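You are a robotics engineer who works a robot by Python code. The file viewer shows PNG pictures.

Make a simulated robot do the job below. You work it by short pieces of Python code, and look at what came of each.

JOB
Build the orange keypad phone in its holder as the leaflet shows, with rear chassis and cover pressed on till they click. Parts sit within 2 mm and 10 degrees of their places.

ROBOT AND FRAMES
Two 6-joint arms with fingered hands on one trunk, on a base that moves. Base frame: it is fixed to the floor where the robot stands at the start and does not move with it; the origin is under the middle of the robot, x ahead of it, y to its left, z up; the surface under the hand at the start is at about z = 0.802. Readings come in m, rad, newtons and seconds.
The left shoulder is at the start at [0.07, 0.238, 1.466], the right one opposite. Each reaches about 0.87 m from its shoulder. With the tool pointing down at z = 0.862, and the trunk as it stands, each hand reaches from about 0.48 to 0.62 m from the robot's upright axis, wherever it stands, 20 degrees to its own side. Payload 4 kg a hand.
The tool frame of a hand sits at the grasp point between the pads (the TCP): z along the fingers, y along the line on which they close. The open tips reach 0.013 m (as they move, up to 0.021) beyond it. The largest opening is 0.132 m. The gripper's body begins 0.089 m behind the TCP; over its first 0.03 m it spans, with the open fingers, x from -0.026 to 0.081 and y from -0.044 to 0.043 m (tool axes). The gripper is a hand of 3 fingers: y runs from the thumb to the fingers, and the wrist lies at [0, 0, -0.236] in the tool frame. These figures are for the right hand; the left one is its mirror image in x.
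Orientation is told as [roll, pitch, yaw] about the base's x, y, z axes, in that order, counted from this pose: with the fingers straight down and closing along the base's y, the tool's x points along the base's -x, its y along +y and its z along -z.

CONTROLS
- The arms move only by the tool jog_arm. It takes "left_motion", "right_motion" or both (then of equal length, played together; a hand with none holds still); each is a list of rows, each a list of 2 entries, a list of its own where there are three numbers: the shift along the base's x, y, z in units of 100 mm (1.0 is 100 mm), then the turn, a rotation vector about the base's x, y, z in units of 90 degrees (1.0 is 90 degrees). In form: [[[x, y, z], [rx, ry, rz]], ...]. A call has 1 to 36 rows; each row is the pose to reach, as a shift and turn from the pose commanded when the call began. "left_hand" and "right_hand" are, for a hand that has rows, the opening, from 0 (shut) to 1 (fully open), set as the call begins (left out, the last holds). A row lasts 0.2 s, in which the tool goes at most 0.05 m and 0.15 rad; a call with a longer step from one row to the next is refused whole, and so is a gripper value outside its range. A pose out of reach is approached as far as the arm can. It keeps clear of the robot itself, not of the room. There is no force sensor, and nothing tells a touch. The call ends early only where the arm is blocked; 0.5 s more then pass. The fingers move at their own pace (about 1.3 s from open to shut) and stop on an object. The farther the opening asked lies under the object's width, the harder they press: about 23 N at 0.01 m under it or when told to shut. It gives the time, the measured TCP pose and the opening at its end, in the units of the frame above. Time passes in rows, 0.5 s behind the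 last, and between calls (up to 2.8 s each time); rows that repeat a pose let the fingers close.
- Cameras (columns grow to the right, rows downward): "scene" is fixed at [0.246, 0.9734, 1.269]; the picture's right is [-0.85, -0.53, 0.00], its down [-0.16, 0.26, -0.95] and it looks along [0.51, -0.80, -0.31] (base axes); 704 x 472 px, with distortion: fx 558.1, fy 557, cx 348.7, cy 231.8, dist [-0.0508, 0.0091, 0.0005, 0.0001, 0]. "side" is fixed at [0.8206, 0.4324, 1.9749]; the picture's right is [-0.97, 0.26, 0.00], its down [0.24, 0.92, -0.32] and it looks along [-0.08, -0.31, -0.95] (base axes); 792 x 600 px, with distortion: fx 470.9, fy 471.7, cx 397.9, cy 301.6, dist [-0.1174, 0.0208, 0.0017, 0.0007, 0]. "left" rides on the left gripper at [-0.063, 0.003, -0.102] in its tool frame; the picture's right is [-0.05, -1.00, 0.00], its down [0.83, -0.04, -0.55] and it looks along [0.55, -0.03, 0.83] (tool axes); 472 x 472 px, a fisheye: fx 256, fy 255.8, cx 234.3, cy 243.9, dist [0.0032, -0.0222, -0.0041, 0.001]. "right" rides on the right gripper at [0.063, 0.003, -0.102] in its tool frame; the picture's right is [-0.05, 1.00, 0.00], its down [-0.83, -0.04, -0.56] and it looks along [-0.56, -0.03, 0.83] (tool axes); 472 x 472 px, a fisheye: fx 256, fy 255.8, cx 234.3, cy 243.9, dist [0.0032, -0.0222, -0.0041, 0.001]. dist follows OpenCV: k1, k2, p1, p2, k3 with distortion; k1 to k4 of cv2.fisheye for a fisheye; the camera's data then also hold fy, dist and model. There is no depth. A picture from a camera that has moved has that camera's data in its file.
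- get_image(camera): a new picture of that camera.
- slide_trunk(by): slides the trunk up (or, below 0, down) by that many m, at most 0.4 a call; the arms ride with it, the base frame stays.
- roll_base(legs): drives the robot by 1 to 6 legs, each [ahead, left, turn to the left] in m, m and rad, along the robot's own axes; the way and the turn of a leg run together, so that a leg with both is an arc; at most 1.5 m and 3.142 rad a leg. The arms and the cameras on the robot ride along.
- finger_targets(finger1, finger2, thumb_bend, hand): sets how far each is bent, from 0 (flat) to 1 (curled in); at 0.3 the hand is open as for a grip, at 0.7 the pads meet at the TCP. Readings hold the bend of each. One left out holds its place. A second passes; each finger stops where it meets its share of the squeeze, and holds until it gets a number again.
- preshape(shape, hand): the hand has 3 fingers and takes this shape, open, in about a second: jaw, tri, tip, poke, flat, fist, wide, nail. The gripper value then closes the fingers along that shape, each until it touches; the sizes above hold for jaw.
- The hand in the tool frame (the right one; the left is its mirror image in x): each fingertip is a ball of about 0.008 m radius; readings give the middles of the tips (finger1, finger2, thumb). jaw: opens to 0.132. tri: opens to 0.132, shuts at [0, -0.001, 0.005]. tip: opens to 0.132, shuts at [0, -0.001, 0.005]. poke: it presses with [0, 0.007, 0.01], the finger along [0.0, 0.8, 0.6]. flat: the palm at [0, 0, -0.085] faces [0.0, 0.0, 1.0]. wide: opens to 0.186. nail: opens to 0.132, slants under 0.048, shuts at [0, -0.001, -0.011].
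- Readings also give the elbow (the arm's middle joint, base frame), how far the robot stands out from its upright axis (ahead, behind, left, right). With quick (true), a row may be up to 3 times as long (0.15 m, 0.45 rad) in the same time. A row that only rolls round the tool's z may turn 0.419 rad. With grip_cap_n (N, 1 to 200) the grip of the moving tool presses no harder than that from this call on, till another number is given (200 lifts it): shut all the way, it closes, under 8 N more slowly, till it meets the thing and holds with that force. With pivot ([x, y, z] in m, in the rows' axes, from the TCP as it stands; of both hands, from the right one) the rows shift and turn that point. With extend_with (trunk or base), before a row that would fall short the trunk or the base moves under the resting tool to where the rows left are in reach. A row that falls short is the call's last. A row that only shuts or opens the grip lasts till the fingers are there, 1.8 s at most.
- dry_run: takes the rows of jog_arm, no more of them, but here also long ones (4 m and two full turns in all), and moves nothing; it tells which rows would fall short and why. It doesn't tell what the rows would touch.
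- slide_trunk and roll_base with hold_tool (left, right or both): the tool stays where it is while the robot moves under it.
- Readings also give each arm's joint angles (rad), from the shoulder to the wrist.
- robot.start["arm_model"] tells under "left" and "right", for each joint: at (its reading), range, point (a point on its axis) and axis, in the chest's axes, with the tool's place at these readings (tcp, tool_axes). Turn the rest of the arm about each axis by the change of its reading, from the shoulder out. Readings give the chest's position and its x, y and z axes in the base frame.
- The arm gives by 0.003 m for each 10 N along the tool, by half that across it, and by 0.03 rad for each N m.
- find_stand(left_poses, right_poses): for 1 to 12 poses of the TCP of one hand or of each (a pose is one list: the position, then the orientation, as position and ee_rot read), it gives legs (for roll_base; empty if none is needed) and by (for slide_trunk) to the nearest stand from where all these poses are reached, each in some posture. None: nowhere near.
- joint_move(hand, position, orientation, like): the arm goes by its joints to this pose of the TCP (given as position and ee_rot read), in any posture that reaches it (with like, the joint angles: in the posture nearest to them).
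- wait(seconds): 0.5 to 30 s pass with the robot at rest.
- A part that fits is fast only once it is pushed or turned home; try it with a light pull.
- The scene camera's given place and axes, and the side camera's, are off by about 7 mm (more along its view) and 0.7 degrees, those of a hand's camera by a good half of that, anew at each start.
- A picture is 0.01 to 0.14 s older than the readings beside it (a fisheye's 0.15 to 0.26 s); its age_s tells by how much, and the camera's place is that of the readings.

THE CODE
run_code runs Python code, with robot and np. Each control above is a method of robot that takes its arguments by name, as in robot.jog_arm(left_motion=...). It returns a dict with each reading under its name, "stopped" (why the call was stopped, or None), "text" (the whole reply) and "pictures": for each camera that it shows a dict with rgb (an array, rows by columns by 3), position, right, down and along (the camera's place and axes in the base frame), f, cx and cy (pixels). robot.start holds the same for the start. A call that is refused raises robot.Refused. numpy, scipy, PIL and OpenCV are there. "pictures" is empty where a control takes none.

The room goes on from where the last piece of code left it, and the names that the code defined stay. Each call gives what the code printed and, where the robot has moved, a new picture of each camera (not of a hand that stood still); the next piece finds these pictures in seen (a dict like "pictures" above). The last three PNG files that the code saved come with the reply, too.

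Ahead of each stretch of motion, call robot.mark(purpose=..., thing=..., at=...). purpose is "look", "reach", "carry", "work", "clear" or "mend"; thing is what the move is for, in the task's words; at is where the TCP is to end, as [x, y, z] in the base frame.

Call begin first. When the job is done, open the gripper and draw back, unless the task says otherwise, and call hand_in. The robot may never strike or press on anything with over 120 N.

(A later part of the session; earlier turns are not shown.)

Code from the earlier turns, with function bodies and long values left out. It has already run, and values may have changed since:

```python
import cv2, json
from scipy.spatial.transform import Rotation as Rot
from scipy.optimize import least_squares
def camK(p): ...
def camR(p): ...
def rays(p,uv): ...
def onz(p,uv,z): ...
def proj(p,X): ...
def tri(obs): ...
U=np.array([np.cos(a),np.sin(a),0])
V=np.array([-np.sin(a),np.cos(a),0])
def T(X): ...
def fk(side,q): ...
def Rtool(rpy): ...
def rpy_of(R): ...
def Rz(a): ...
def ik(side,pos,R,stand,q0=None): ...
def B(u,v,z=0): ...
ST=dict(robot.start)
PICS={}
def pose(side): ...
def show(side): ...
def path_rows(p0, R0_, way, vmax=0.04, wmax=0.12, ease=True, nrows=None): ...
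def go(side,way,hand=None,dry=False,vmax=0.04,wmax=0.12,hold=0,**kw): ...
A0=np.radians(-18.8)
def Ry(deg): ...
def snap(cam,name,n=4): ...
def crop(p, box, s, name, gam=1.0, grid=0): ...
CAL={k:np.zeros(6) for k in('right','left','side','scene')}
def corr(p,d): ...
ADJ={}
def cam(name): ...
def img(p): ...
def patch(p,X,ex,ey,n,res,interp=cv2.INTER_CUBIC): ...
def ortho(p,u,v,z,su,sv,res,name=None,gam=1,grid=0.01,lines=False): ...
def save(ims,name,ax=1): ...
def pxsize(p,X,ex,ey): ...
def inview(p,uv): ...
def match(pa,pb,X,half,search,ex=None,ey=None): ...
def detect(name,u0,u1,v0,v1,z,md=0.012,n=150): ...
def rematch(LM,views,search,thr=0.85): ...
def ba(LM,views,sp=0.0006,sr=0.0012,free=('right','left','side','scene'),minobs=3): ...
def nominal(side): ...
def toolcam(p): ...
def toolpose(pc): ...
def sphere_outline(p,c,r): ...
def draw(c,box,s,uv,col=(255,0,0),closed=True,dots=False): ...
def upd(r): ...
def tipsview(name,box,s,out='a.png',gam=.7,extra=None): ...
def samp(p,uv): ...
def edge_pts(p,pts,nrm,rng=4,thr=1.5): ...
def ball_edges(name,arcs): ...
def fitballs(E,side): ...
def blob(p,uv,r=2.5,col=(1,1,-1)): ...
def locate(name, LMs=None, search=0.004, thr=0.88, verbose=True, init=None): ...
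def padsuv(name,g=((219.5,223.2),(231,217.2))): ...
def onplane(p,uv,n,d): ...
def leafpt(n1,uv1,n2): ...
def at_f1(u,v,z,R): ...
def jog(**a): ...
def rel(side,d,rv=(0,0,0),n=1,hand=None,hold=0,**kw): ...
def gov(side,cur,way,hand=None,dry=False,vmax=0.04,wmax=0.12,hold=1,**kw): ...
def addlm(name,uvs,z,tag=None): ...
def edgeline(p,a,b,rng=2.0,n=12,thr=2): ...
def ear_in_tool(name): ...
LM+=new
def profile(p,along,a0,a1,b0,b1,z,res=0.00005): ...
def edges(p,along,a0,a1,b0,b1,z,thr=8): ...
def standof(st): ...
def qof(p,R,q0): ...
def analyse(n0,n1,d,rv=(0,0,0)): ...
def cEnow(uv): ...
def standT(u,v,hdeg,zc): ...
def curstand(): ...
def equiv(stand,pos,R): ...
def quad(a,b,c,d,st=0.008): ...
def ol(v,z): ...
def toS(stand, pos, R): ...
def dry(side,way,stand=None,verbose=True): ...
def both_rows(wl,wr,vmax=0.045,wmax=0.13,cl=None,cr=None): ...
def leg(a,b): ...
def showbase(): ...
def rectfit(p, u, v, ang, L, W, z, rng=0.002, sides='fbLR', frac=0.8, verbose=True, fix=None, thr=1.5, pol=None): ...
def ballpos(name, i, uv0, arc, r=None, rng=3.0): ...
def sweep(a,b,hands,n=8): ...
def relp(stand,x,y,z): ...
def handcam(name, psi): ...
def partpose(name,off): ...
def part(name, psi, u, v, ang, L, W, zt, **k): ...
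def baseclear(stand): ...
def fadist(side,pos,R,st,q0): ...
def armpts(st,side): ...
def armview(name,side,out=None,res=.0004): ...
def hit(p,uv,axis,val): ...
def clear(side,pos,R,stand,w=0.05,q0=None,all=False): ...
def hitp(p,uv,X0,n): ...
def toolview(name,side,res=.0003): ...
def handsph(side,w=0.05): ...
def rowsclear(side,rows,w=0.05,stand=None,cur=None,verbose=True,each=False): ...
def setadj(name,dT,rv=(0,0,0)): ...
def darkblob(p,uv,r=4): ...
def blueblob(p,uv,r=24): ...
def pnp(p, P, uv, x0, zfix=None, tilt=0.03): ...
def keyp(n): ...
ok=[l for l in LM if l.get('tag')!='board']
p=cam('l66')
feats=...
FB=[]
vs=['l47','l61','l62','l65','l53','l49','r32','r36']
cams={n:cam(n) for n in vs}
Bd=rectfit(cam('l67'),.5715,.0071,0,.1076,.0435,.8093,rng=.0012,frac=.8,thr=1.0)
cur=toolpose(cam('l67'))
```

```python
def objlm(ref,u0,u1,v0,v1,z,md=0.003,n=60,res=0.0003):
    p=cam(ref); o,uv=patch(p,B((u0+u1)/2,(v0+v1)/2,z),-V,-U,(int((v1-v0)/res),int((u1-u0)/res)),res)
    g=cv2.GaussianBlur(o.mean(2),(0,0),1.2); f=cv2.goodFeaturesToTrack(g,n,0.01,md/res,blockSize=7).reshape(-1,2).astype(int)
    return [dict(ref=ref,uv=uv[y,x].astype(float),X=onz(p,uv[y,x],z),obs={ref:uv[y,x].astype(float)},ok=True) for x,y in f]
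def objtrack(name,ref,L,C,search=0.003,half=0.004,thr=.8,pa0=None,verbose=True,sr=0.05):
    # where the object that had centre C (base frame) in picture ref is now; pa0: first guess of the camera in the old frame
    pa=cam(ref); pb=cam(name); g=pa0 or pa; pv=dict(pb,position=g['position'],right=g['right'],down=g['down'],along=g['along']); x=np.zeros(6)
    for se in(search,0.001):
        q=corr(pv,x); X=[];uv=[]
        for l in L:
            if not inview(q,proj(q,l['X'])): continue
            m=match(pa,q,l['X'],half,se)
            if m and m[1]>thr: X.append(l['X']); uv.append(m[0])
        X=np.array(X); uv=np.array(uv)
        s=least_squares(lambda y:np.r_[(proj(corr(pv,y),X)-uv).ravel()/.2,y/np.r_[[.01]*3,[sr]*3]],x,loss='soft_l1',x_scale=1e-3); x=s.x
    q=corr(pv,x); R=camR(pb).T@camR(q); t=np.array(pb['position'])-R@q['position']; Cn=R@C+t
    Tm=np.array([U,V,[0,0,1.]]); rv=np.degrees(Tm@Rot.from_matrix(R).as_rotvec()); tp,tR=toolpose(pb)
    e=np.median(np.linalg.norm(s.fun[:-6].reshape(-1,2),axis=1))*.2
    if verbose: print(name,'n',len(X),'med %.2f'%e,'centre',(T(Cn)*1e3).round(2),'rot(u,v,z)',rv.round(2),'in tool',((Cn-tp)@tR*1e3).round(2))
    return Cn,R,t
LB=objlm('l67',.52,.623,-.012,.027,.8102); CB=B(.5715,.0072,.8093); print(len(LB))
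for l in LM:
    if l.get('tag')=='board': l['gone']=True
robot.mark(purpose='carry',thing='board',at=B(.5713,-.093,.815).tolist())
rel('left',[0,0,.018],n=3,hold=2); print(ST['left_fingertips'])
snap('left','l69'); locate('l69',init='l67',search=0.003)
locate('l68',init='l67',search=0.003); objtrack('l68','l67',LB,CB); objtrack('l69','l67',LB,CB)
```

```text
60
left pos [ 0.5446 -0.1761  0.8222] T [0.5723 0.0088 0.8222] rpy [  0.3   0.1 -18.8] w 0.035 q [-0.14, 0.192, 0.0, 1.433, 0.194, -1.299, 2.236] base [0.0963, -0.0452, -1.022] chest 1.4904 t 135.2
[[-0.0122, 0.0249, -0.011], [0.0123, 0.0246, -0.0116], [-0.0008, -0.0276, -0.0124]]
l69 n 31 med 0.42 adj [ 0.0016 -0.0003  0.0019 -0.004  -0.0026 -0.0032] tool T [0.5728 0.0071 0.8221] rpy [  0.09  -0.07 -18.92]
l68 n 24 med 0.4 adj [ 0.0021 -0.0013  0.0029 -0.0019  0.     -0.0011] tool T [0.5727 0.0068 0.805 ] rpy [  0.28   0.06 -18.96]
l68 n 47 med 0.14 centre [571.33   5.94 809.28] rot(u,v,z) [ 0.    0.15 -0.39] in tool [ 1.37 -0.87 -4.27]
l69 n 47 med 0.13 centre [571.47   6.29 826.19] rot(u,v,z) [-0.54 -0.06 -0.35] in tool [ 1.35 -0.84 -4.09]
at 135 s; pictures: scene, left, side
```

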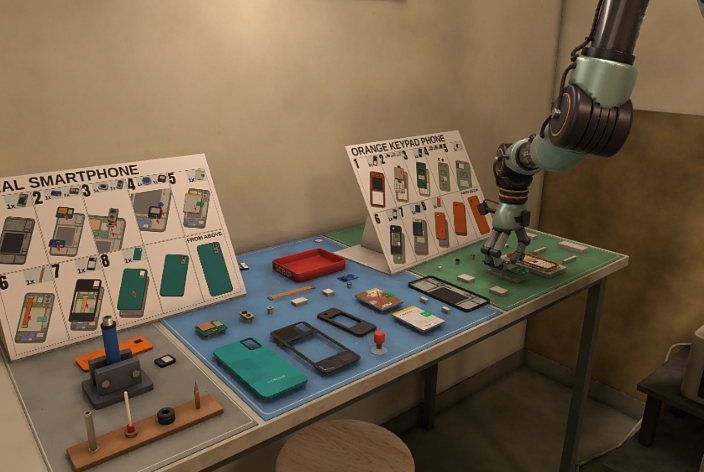

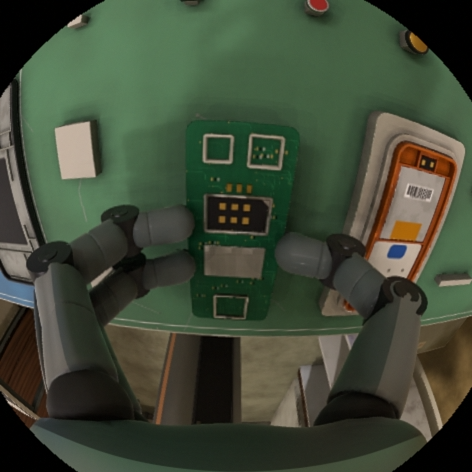

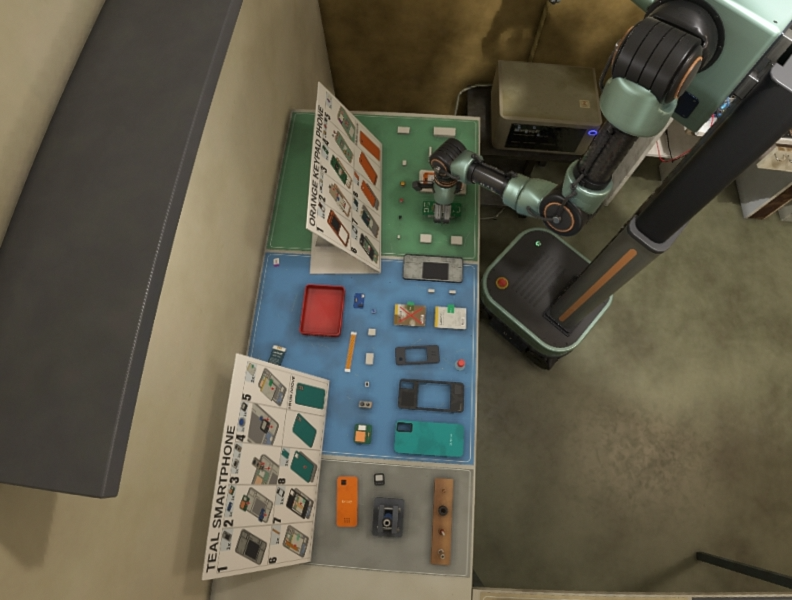

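```python
cur=toolpose(cam('l69'))
way=[(B(.5727,-.015,.829),Ry(.2)),(B(.5727,-.075,.829),Ry(.4)),(B(.57265,-.0923,.8215),Ry(.42))]
gov('left',cur,way,vmax=.022,hold=3)
snap('left','l70'); locate('l70',init='l65',search=0.003)
objtrack('l70','l67',LB,CB)
ortho(cam('l70'),.572,-.093,.8172,.15,.09,.00014,'a.png',gam=.7,grid=.005)
```

```text
left pos [ 0.5133 -0.2689  0.8217] T [ 0.5726 -0.0891  0.8217] rpy [  0.1  -0.3 -18.3] w 0.0352 q [0.049, -0.003, 0.0, 1.258, -0.005, -1.3, 2.272] base [0.0963, -0.0452, -1.022] chest 1.4906 t 137.3
l70 n 16 med 0.31 adj [ 0.0029  0.0004  0.0016 -0.0084  0.0044 -0.0039] tool T [ 0.5725 -0.0922  0.8218] rpy [  0.08  -0.64 -18.64]
l70 n 47 med 0.14 centre [571.12 -93.08 825.84] rot(u,v,z) [-0.56 -0.59 -0.06] in tool [ 1.33 -0.84 -4.1 ]
at 137 s; pictures: scene, left, side, a.png
```

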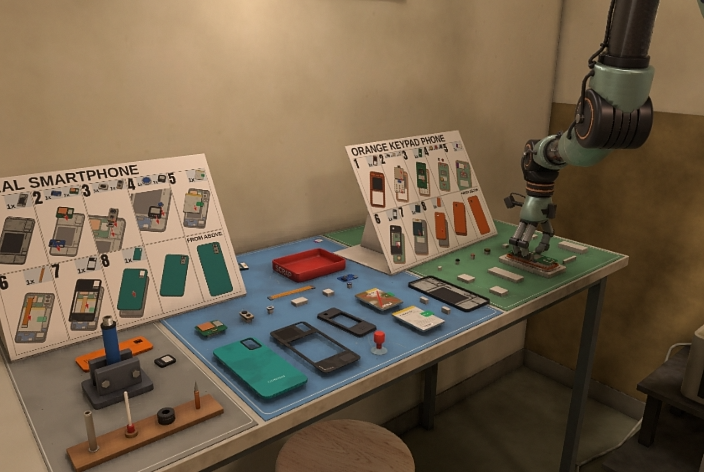

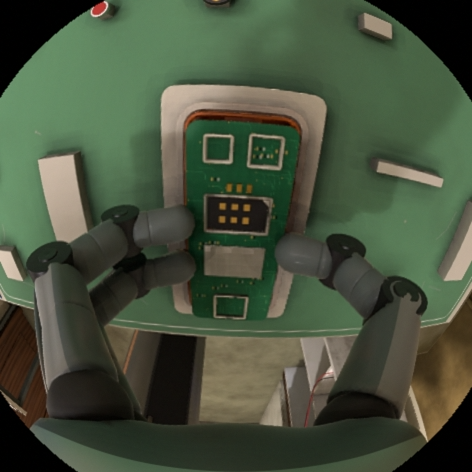

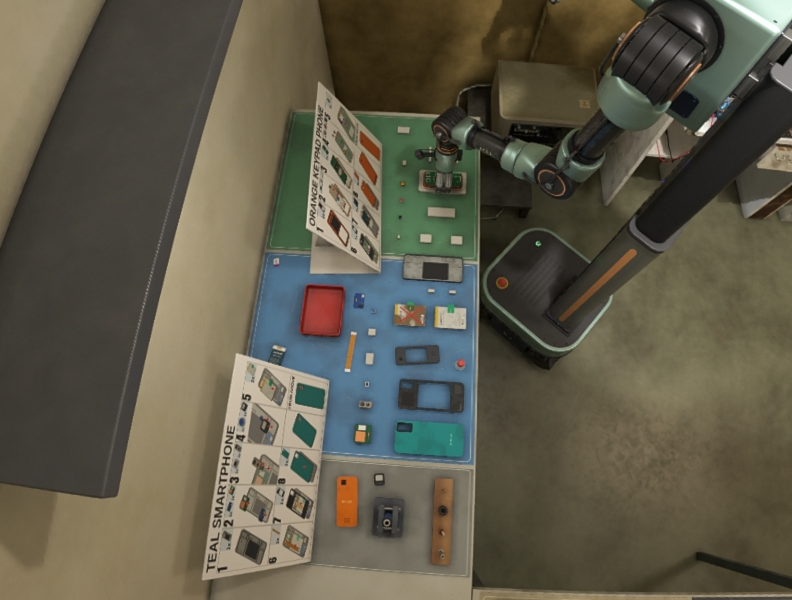

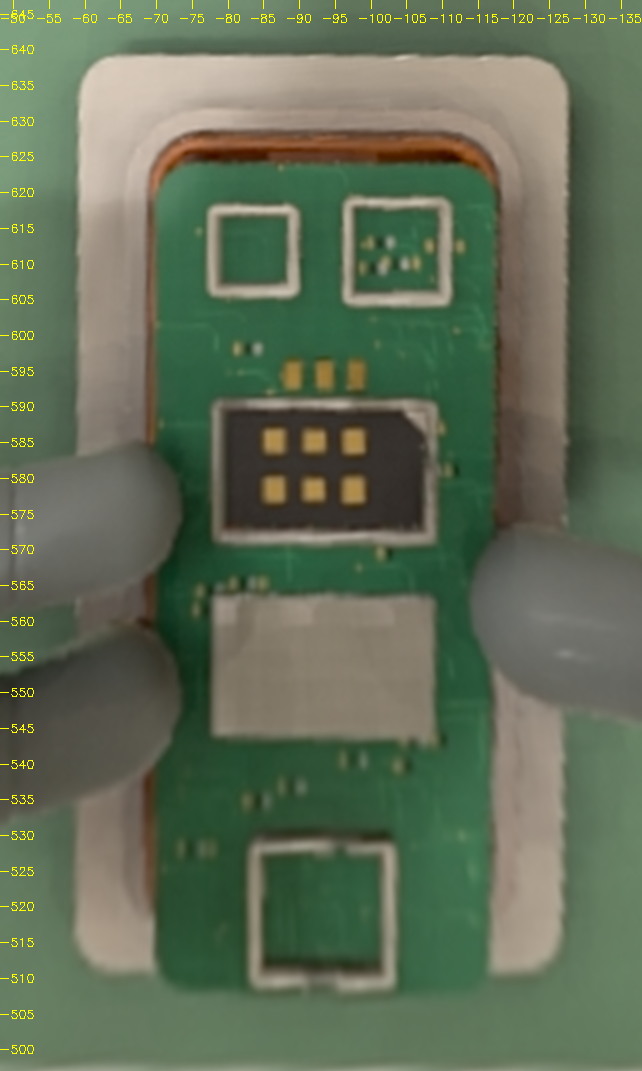

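```python
def edgeoff(p,a,b,rng,sign,n=14,thr=6):
    # offsets (m) of the strongest edge of the given sign across the segment a-b (table frame), along its left normal
    a=np.array(a,float); b=np.array(b,float); t=(b-a)/np.linalg.norm(b-a); nr=np.array([-t[1],t[0],0]); c=a+(b-a)*np.linspace(0,1,n)[:,None]; r=np.linspace(-rng,rng,61)
    w=np.linalg.norm(b-a)/n/2; I=0
    for k in(-1,-.5,0,.5,1):
        G=c[:,None,:]+t*w*k+r[None,:,None]*nr; X=G[...,:1]*U+G[...,1:2]*V+G[...,2:]*np.array([0,0,1.]); uv=proj(p,X.reshape(-1,3)).reshape(n,61,2); I=I+samp(p,uv)/5
    ok=inview(p,uv).all(1); col=np.array(sign,float)
    g=cv2.GaussianBlur(np.gradient(I@col,r*1000,axis=1).astype(np.float32),(7,1),0); k=g.argmax(1); ok&=(k>1)&(k<59)&(g.max(1)>thr)
    return c[ok]+r[k[ok]][:,None]*nr,nr
RD=np.array([1,0,0.]); BL=np.array([0,0,1.])
SEG={ # a, b (the normal is to the left of a->b), colour weight that rises along the normal
 'h_far':((.6395,-.066,.8104),(.6395,-.120,.8104),-RD),'h_near':((.5035,-.120,.8104),(.5035,-.066,.8104),-RD),
 'h_L1':((.585,-.0575,.8104),(.632,-.0575,.8104),-RD),'h_L2':((.51,-.0575,.8104),(.56,-.0575,.8104),-RD),
 'h_R1':((.632,-.1287,.8104),(.585,-.1287,.8104),-RD),'h_R2':((.56,-.1287,.8104),(.51,-.1287,.8104),-RD),
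 'p_far':((.6283,-.078,.8168),(.6283,-.108,.8168),BL),'p_near':((.5145,-.108,.8168),(.5145,-.078,.8168),BL),
 'p_L1':((.585,-.0686,.8168),(.62,-.0686,.8168),BL),'p_L2':((.523,-.0686,.8168),(.56,-.0686,.8168),BL),
 'p_R1':((.62,-.1177,.8168),(.585,-.1177,.8168),BL),'p_R2':((.56,-.1177,.8168),(.523,-.1177,.8168),BL)}
for k,(a,b,sg) in SEG.items():
    o=[]
    for n in('l61','l62','l65','l53','l48','r32','r36','l70'):
        P,nr=edgeoff(cam(n),a,b,.0015,sg)
        o.append('%s %6.2f(%2d)'%(n,np.median((P-a)@nr)*1e3 if len(P) else np.nan,len(P)))
    print(k.ljust(7),' '.join(o))
```

```text
h_far   l61  -0.12(14) l62  -0.15(14) l65  -0.10(14) l53  -0.05( 9) l48   0.05( 9) r32  -0.05( 5) r36  -0.05( 7) l70   0.00(14)
h_near  l61    nan( 0) l62   0.88(14) l65   0.88(14) l53   1.15(13) l48   1.10(14) r32   0.52(14) r36   0.55( 4) l70   0.45( 2)
h_L1    l61   0.45(14) l62   0.35(14) l65   0.33(14) l53   0.55(14) l48   0.70(11) r32   0.55( 5) r36   0.35(11) l70   0.35(14)
h_L2    l61   0.53(10) l62   0.53( 6) l65   0.60( 4) l53    nan( 0) l48   0.90( 7) r32   0.70(14) r36   0.80(14) l70   0.70( 9)
h_R1    l61   0.85(14) l62   1.00(14) l65   1.05(14) l53   0.43(14) l48   0.45(14) r32   0.65(10) r36   0.75(12) l70   1.13(14)
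h_R2    l61   0.60(14) l62   0.80( 9) l65   0.75( 9) l53   0.48(14) l48   0.25(14) r32   0.60(14) r36   0.50(14) l70   0.45( 9)
p_far   l61   0.10(14) l62  -0.07(14) l65  -0.10(14) l53  -0.20( 8) l48  -0.20( 5) r32  -0.40( 6) r36  -0.37( 8) l70   0.50(14)
p_near  l61  -1.25( 1) l62   0.60( 5) l65  -0.20(14) l53  -0.15(14) l48   0.22(14) r32   0.10(14) r36   0.10(14) l70    nan( 0)
p_L1    l61   0.55(14) l62   0.10(14) l65   0.20(14) l53  -0.45(14) l48  -1.08( 2) r32   0.30( 6) r36   0.25(11) l70   0.20(14)
p_L2    l61   0.80( 9) l62   0.23( 4) l65   0.15( 6) l53    nan( 0) l48    nan( 0) r32   0.45(14) r36   0.50(14) l70   0.45( 7)
p_R1    l61   0.55(14) l62   0.60(14) l65   0.55(14) l53   1.27( 4) l48    nan( 0) r32   0.20(13) r36   0.05(11) l70   0.65(14)
p_R2    l61   0.45( 9) l62   0.20( 9) l65   0.00( 9) l53   1.35( 9) l48   1.27( 8) r32   0.20(14) r36   0.13(14) l70  -0.27(12)
at 137 s; pictures: none, as the robot has not moved
```

```python
REF={}
for k,(a,b,sg) in SEG.items():
    o=[]
    for n in('l62','l65','r32','r36'):
        P,nr=edgeoff(cam(n),a,b,.0015,sg)
        if len(P)>=5: o.append(np.median((P-a)@nr))
    REF[k]=np.median(o)
print({k:round(v*1e3,2) for k,v in REF.items()})
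def lmatches(name,LMs,se,thr=.88):
    pb=cam(name); X=[];uv=[]; cams={}
    for l in LMs:
        if not l.get('ok') or l.get('gone') or np.dot(l['X']-pb['position'],pb['along'])<0.02 or not inview(pb,proj(pb,l['X'])): continue
        best=None; db=(l['X']-pb['position']); db/=np.linalg.norm(db)
        for n in l['obs']:
            if PICS[n]['cam'] in('side','scene') or n==name: continue
            if n not in cams: cams[n]=cam(n)
            da=l['X']-cams[n]['position']; da/=np.linalg.norm(da); s=pxsize(cams[n],l['X'],U,V)[1]; sc=s*(1+3*np.linalg.norm(da-db))
            if best is None or sc<best[0]: best=(sc,n,s)
        if best is None: continue
        pa=cams[best[1]]; Xr=onz(pa,l['obs'][best[1]],l['X'][2]); s=max(pxsize(pb,Xr,U,V)[1],best[2]); m=match(pa,pb,Xr,max(0.005,4.5*s),se)
        if m and m[1]>thr: X.append(l['X']); uv.append(m[0])
    return np.array(X).reshape(-1,3),np.array(uv).reshape(-1,2)
def locate2(name,init=None,skip=(),search=.003,LMs=None,verbose=True):
    if init: ADJ[name]=ADJ[init].copy()
    p0=corr(PICS[name],CAL[PICS[name]['cam']])
    for se,rng in((search,.002),(.0012,.0009)):
        pb=cam(name); X,uv=lmatches(name,LMs or LM,se); E=[]
        for k,(a,b,sg) in SEG.items():
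            if k in skip or k[0] in skip: continue
            t=np.array(b)-a; nr=np.array([-t[1],t[0],0])/np.linalg.norm(t); a2=np.array(a)+nr*REF[k]; b2=np.array(b)+nr*REF[k]
            P,nr=edgeoff(pb,a2,b2,rng,sg)
            if len(P)>=4: E.append((k,proj(pb,P[:,:1]*U+P[:,1:2]*V+P[:,2:]*np.array([0,0,1.])),a2,nr))
        def f(x,ret=False):
            q=corr(p0,x); r=[(proj(q,X)-uv).ravel()/.3] if len(X) else []
            for k,e,a2,nr in E:
                d=rays(q,e); Y=T(q['position']+d*((a2[2]-q['position'][2])/d[:,2])[:,None]); r.append(((Y-a2)@nr)/.00025)
                if ret: print(k,'%.2f'%(np.median(r[-1])*.25),end='  ')
            return np.r_[np.concatenate(r),x/np.r_[[.003]*3,[.003]*3]]
        s=least_squares(f,ADJ.get(name,np.zeros(6)),loss='cauchy',f_scale=1.5,x_scale=1e-3); ADJ[name]=s.x
    tp,tR=toolpose(cam(name))
    if verbose: f(s.x,True); print('\n',name,'pts',len(X),'adj',s.x,'tool T',(T(tp)*1e3).round(2),'rp',np.degrees(rpy_of(tR))[:2].round(2),'psi',round(np.degrees(rpy_of(tR)[2]-A0),2))
    return tp,tR
locate2('l70'); objtrack('l70','l67',LB,CB)
```

```text
{'h_far': np.float64(-0.07), 'h_near': np.float64(0.88), 'h_L1': np.float64(0.35), 'h_L2': np.float64(0.7), 'h_R1': np.float64(0.88), 'h_R2': np.float64(0.67), 'p_far': np.float64(-0.24), 'p_near': np.float64(0.1), 'p_L1': np.float64(0.23), 'p_L2': np.float64(0.45), 'p_R1': np.float64(0.38), 'p_R2': np.float64(0.16)}
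h_far -0.09  h_L1 0.01  h_L2 -0.06  h_R1 0.08  h_R2 -0.08  p_far 0.64  p_L1 0.02  p_L2 -0.04  p_R1 0.14  p_R2 -0.21  
 l70 pts 15 adj [ 0.0025 -0.0001  0.0017 -0.0039  0.001  -0.0037] tool T [572.4  -92.17 821.65] rp [-0.09 -0.39] psi 0.27
l70 n 47 med 0.14 centre [571.04 -93.01 825.74] rot(u,v,z) [-0.73 -0.35  0.06] in tool [ 1.33 -0.84 -4.1 ]
at 137 s; pictures: none, as the robot has not moved
```

```python
rel('left',B(.0003,-.0001,-.0070),rv=(0,0,np.radians(.1)),n=2,hold=2)
snap('left','l71'); locate2('l71',init='l70'); objtrack('l71','l67',LB,CB)
ortho(cam('l71'),.572,-.093,.8172,.15,.09,.00014,'a.png',gam=.7,grid=.005)
```

```text
left pos [ 0.5144 -0.2691  0.8172] T [ 0.5737 -0.089   0.8172] rpy [  0.1  -0.3 -18.4] w 0.0352 q [0.059, -0.002, 0.0, 1.222, -0.005, -1.276, 2.272] base [0.0963, -0.0452, -1.022] chest 1.4906 t 138.2
h_far -0.10  h_near -0.08  h_L1 0.02  h_L2 -0.03  h_R1 0.11  h_R2 -0.03  p_far 0.62  p_near 0.08  p_L1 0.05  p_L2 -0.00  p_R1 0.08  p_R2 -0.13  
 l71 pts 15 adj [ 0.0036  0.0008  0.0011 -0.0037 -0.0032 -0.0025] tool T [572.95 -92.37 815.05] rp [-0.06 -0.39] psi 0.28
l71 n 47 med 0.14 centre [571.62 -93.29 819.17] rot(u,v,z) [-0.61 -0.24  0.08] in tool [ 1.31 -0.92 -4.13]
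at 138 s; pictures: scene, left, side, a.png
```

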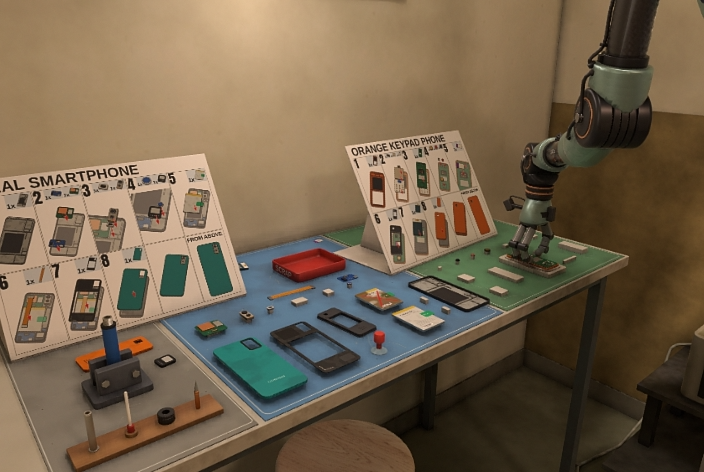

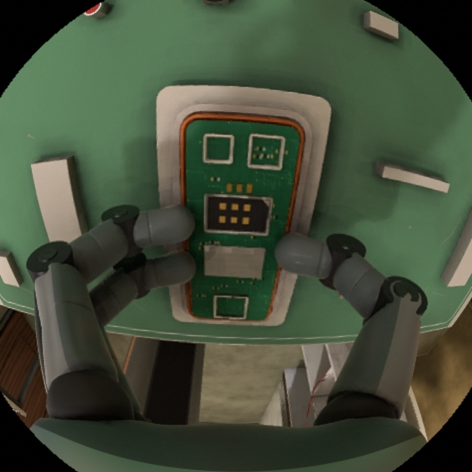

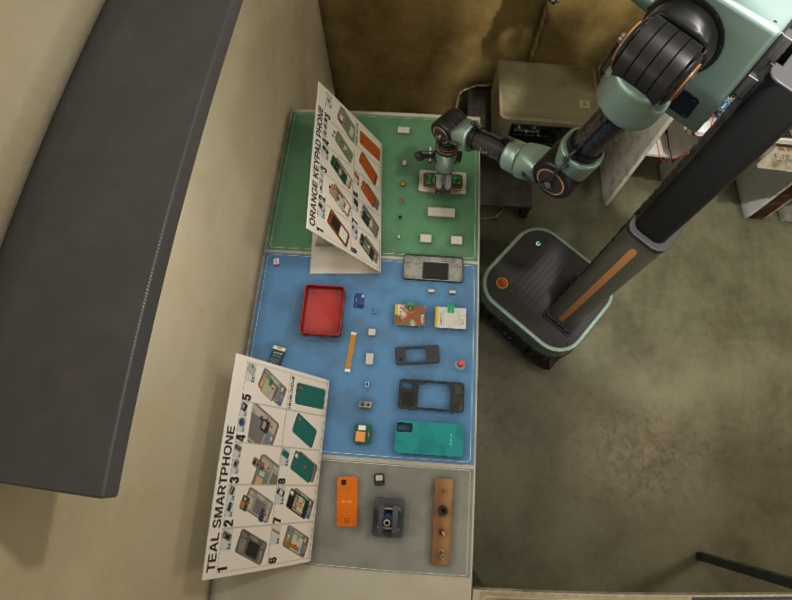

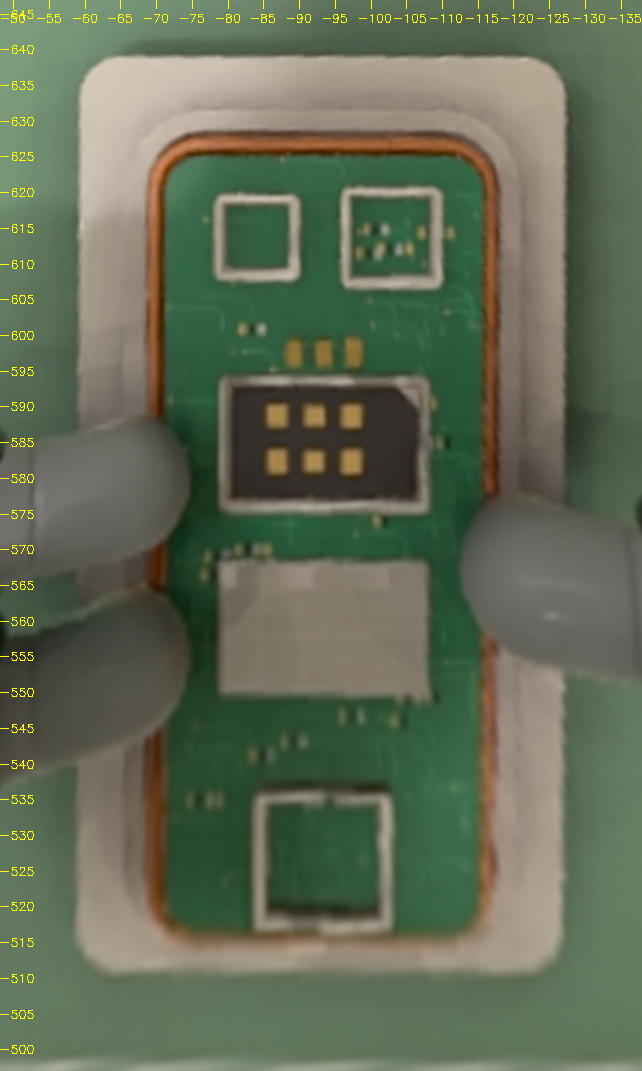

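```python
robot.mark(purpose='clear',thing='board',at=B(.573,-.0924,.84).tolist())
rel('left',[0,0,0],hand=0.315,hold=3)
snap('left','l72'); locate2('l72',init='l71'); Cn,Rb,tb=objtrack('l72','l67',LB,CB)
save([ortho(cam(n),.572,-.093,.8165,.13,.07,.00013,None,gam=.7,grid=.005) for n in('l71','l72')],'a.png')
```

```text
left pos [ 0.5124 -0.2711  0.816 ] T [ 0.5724 -0.0915  0.816 ] rpy [  0.1  -0.3 -18.3] w 0.042 q [0.061, -0.003, 0.0, 1.222, -0.007, -1.279, 2.272] base [0.0964, -0.0452, -1.022] chest 1.4906 t 140.1
h_far -0.11  h_near -0.05  h_L1 0.02  h_L2 -0.04  h_R1 0.09  h_R2 -0.08  p_far 0.68  p_near 0.03  p_L1 0.07  p_L2 -0.05  p_R1 0.09  p_R2 -0.07  
 l72 pts 18 adj [ 0.0027 -0.0005  0.002  -0.0018 -0.001  -0.0032] tool T [572.69 -93.11 815.26] rp [ 0.   -0.26] psi 0.26
l72 n 49 med 0.15 centre [571.56 -95.38 817.45] rot(u,v,z) [-3.68  0.05  0.13] in tool [ 1.13 -2.27 -2.19]
at 140 s; pictures: scene, left, side, a.png
```

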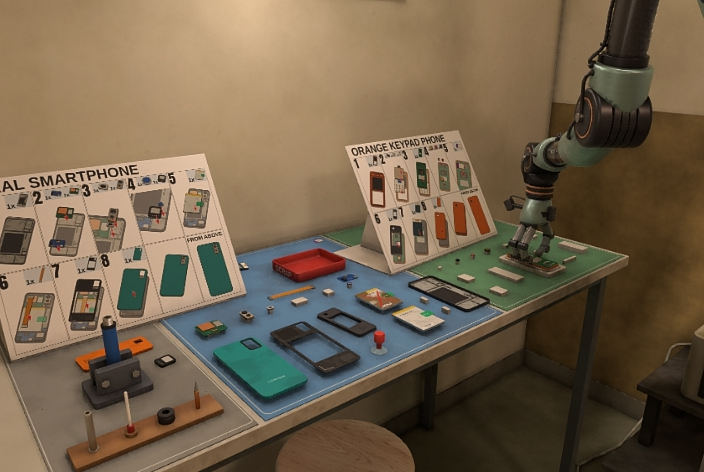

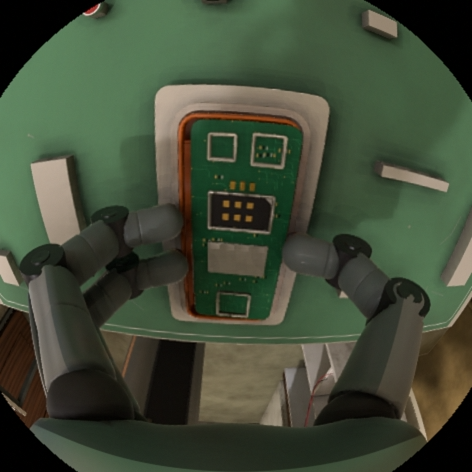

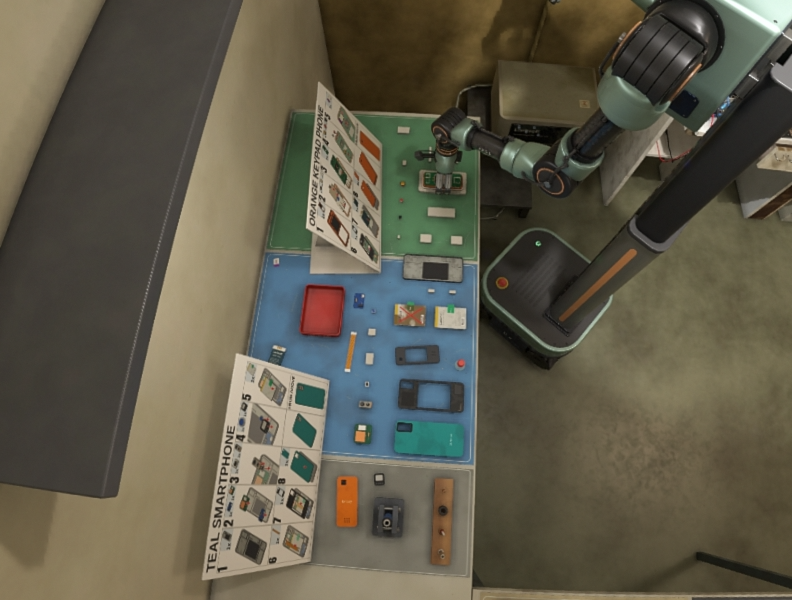

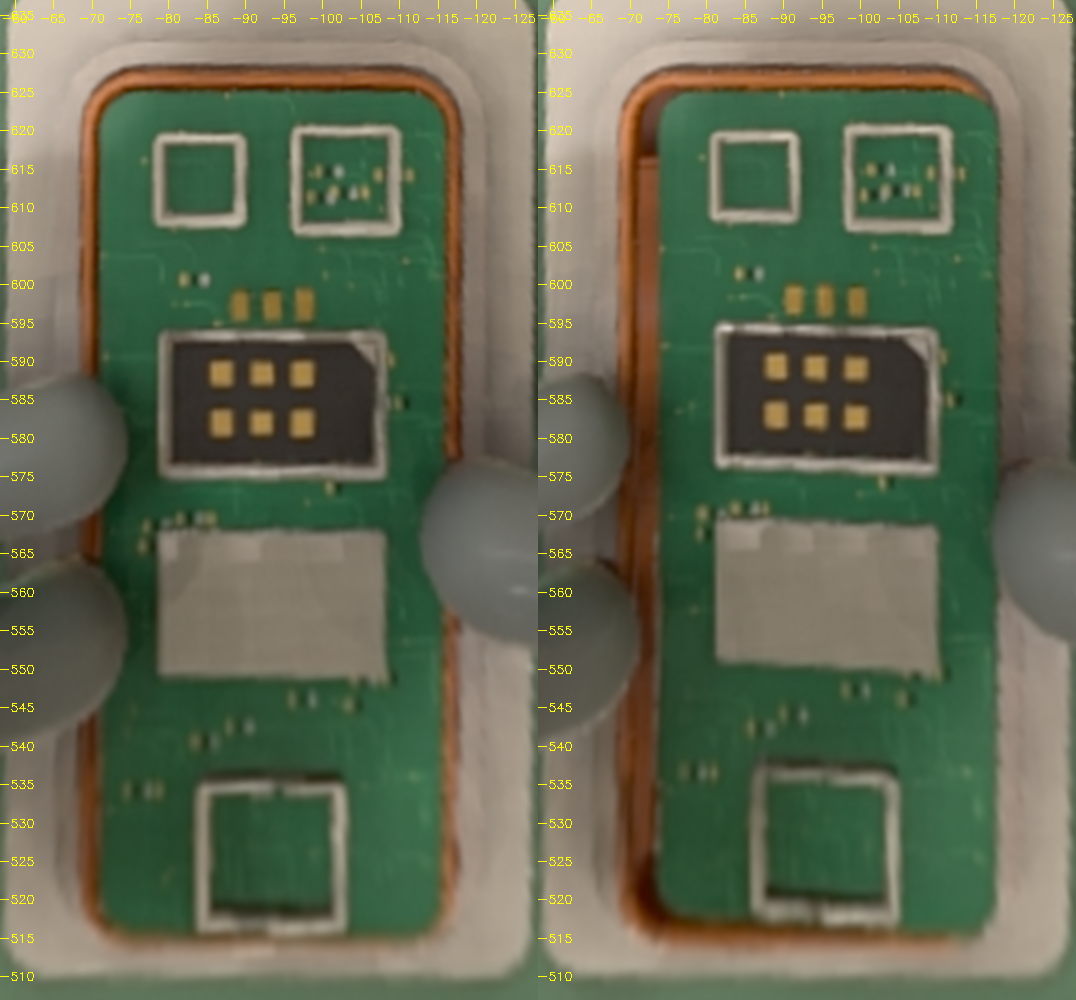

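```python
robot.mark(purpose='mend',thing='board',at=B(.5727,-.093,.8147).tolist())
rel('left',B(0,0,-.0007),hand=0.24,hold=4)
snap('left','l73'); locate2('l73',init='l72'); Cn,Rb,tb=objtrack('l73','l67',LB,CB,search=.004)
save([ortho(cam(n),.572,-.093,.8165,.13,.07,.00013,None,gam=.7,grid=.005) for n in('l72','l73')],'a.png')
```

```text
left pos [ 0.5146 -0.2687  0.8143] T [ 0.5737 -0.0885  0.8143] rpy [  0.1  -0.3 -18.3] w 0.0333 q [0.059, -0.002, 0.0, 1.216, -0.005, -1.274, 2.272] base [0.0964, -0.0452, -1.022] chest 1.4897 t 142.0
h_far -0.11  h_near -0.03  h_L1 0.07  h_L2 0.08  h_R1 0.06  h_R2 -0.09  p_far 0.62  p_near -0.01  p_L1 -0.04  p_L2 -0.06  p_R1 0.05  p_R2 0.00  
 l73 pts 17 adj [ 0.0018 -0.0011  0.0023 -0.0037 -0.0025 -0.0012] tool T [572.87 -91.1  814.09] rp [-0.02 -0.32] psi 0.31
l73 n 46 med 0.11 centre [571.39 -93.42 816.09] rot(u,v,z) [ 0.14  0.08 -0.05] in tool [ 1.48 -2.32 -2.  ]
at 142 s; pictures: scene, left, side, a.png
```

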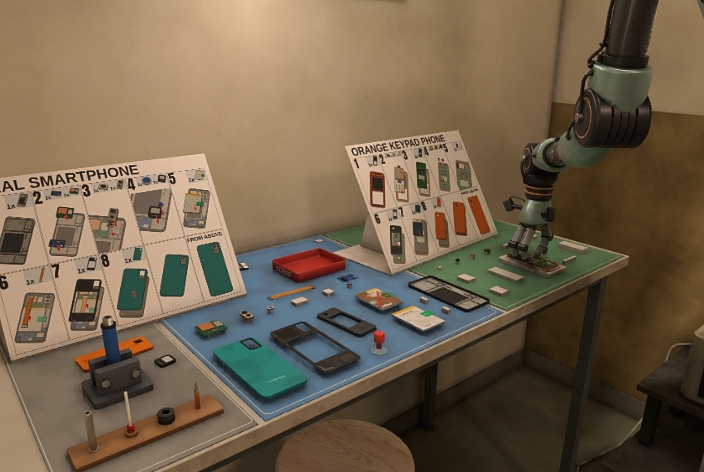

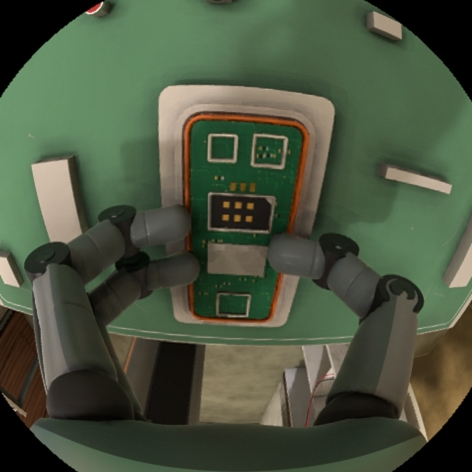

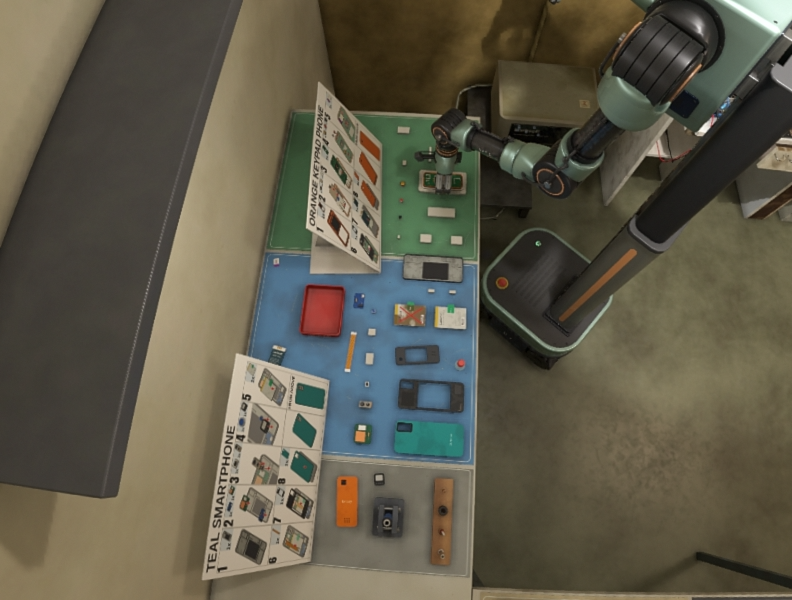

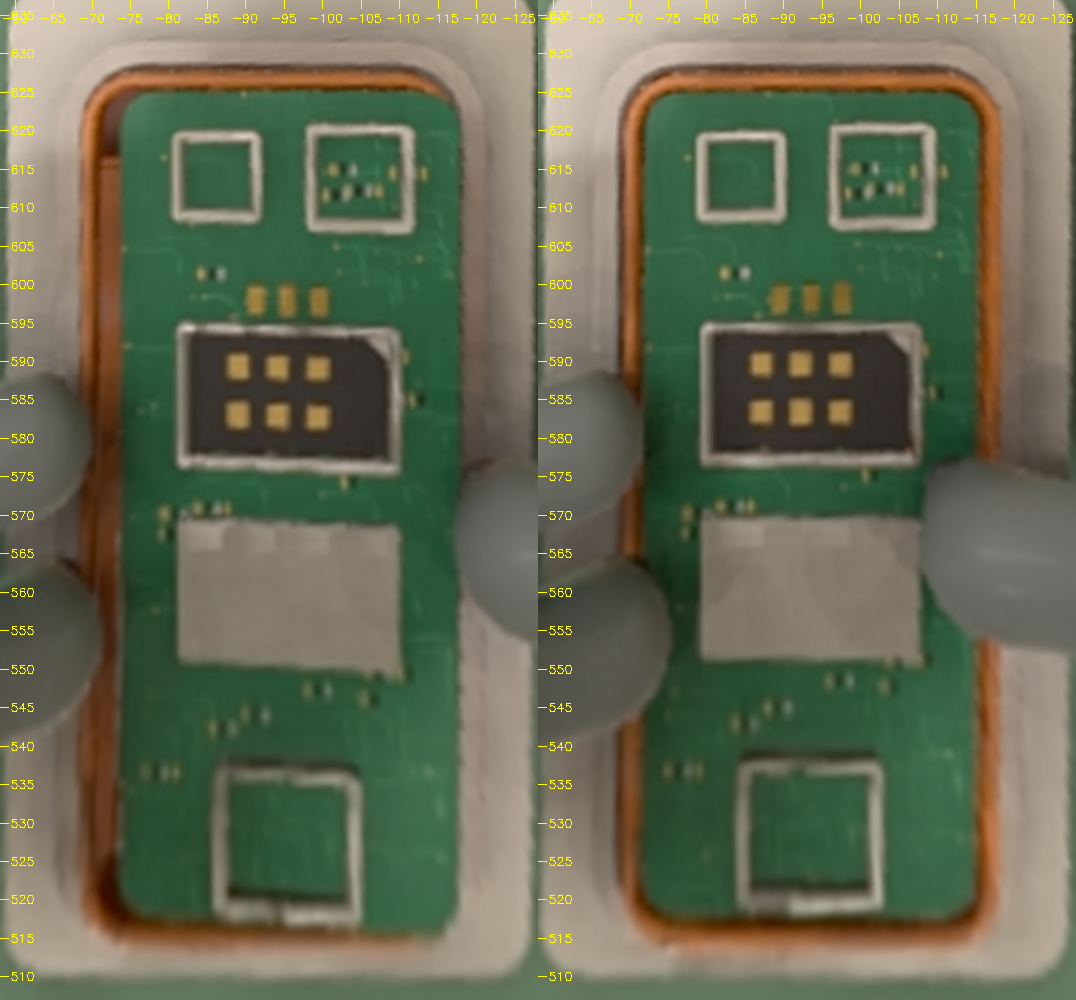

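```python
p=cam('l73')
for nm,u,v,w in [('speaker',.5295,-.0933,.018),('motor',.6143,-.1028,.0135),('camera',.6145,-.0846,.0115)]:
    print(nm,'u',[(float(a),b) for a,b in edges(p,'u',u-w/2-.002,u+w/2+.002,v-.002,v+.002,.8182,thr=25)])
    print(nm,'v',[(float(a),b) for a,b in edges(p,'v',v-w/2-.002,v+w/2+.002,u-.002,u+.002,.8182,thr=25)])
ims=[]
for n in ('l47','l69','l49','l53','r37','r3b','r4'):
    try: ims.append(np.concatenate([ortho(cam(n),.687,v,.810,.026,.026,.00016,None,gam=.7,grid=0) for v in(.031,-.024,-.079)],0))
    except Exception as e: print(n,e)
save(ims,'a.png')
crop(PICS['r24'],(170,180,320,300),7,'b.png',gam=.6,grid=10)
```

```text
speaker u [(520.25, 147), (522.15, -97), (524.45, 25), (537.95, 48), (539.8, -49)]
speaker v [(-102.65, 143), (-101.1, -166), (-85.45, 116), (-83.85, -127)]
motor u [(607.65, 150), (609.15, -171), (612.2, 51), (613.5, -56), (614.85, 37), (615.55, -29), (620.05, 273), (621.05, -255)]
motor v [(-110.75, 65), (-110.2, -53), (-109.25, 181), (-108.0, -140), (-106.85, 56), (-106.2, -68), (-105.3, 50), (-104.45, -30), (-103.9, 38), (-103.1, -56), (-101.95, 98), (-100.5, -59), (-99.6, 44), (-97.85, -57), (-96.7, 212), (-95.85, -243)]
camera u [(608.7, 210), (610.0, -185), (619.2, 328), (620.05, -330)]
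camera v [(-90.25, 245), (-88.9, -291), (-80.1, 184), (-78.85, -329), (-78.0, 35)]
at 142 s; pictures: a.png, b.png
```

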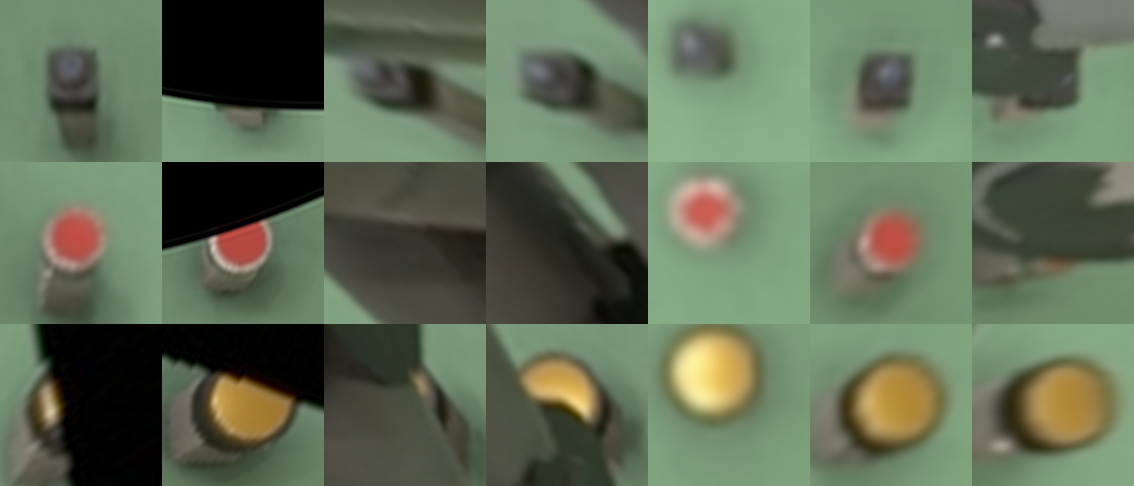

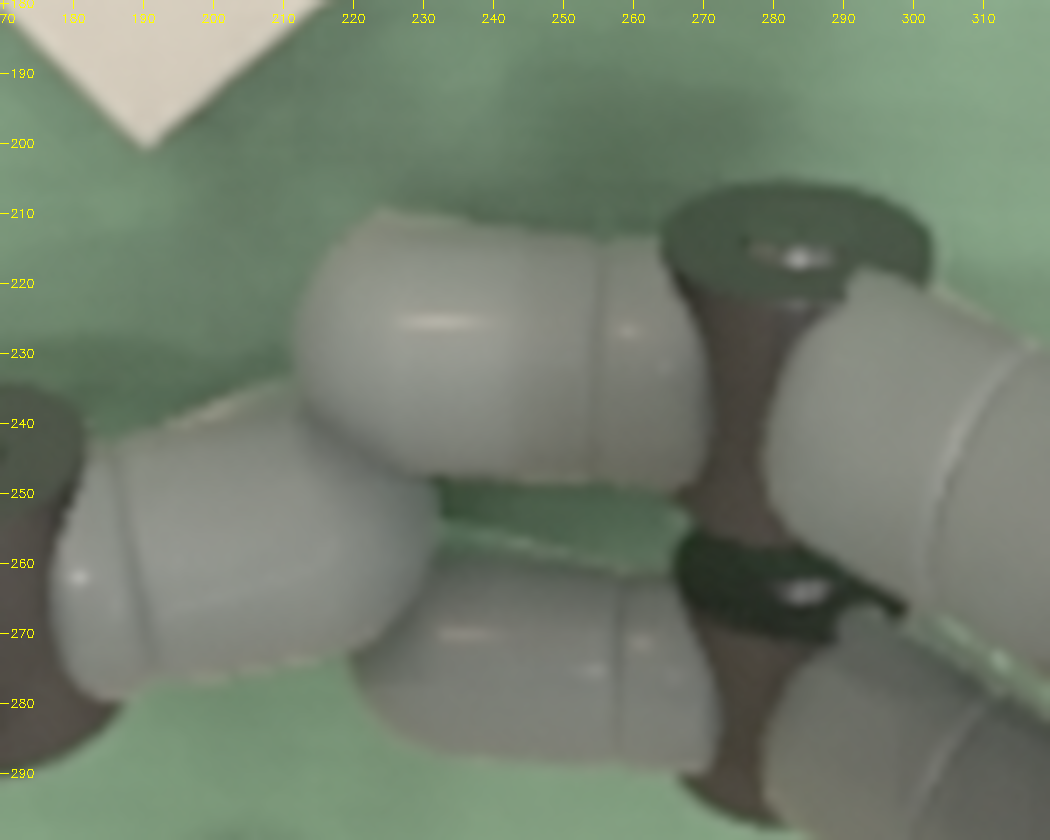

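```python
for n in('r26','r27','r28','r29','r30','r31','r32','r33'): print(n,PICS[n]['st']['right_width'],PICS[n]['st']['right_fingertips'],(T(toolpose(cam(n))[0])*1e3).round(1))
save([crop(PICS[n],(175,195,305,295),4,None,gam=.6,grid=10) for n in('r27','r28')],'a.png')
save([crop(PICS[n],(175,195,305,295),4,None,gam=.6,grid=10) for n in('r29','r30')],'b.png')
save([crop(PICS['l60'],(160,195,310,295),7,None,gam=.55,grid=10)],'c.png')
```

```text
r26 0.0131 [[0.0112, 0.0152, -0.0107], [-0.0118, 0.0153, -0.0114], [0.0006, -0.0149, -0.012]] [650.6  88.9 808.5]
r27 0.0132 [[0.0112, 0.0152, -0.0107], [-0.0118, 0.0153, -0.0114], [0.0006, -0.0149, -0.012]] [650.4  88.6 797.8]
r28 0.0135 [[0.0125, 0.0137, -0.0105], [-0.0118, 0.0139, -0.0109], [-0.0006, -0.016, -0.0124]] [650.   88.7 797.4]
r29 0.0045 [[0.0119, 0.0077, -0.0117], [-0.0122, 0.0107, -0.0112], [0.0003, -0.0123, -0.0112]] [649.6  88.9 797.5]
r30 0.0047 [[0.0119, 0.0077, -0.0117], [-0.0122, 0.0107, -0.0112], [0.0003, -0.0123, -0.0112]] [649.8  89.  802.1]
r31 0.0047 [[0.0119, 0.0077, -0.0117], [-0.0122, 0.0107, -0.0112], [0.0003, -0.0123, -0.0112]] [653.7 -93.8 830.6]
r32 0.0047 [[0.0119, 0.0077, -0.0117], [-0.0122, 0.0107, -0.0112], [0.0003, -0.0123, -0.0112]] [612.4 -93.6 818.4]
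r33 0.0047 [[0.0119, 0.0077, -0.0117], [-0.0122, 0.0107, -0.0112], [0.0003, -0.0123, -0.0112]] [615.5 -95.1 815. ]
at 142 s; pictures: a.png, b.png, c.png
```

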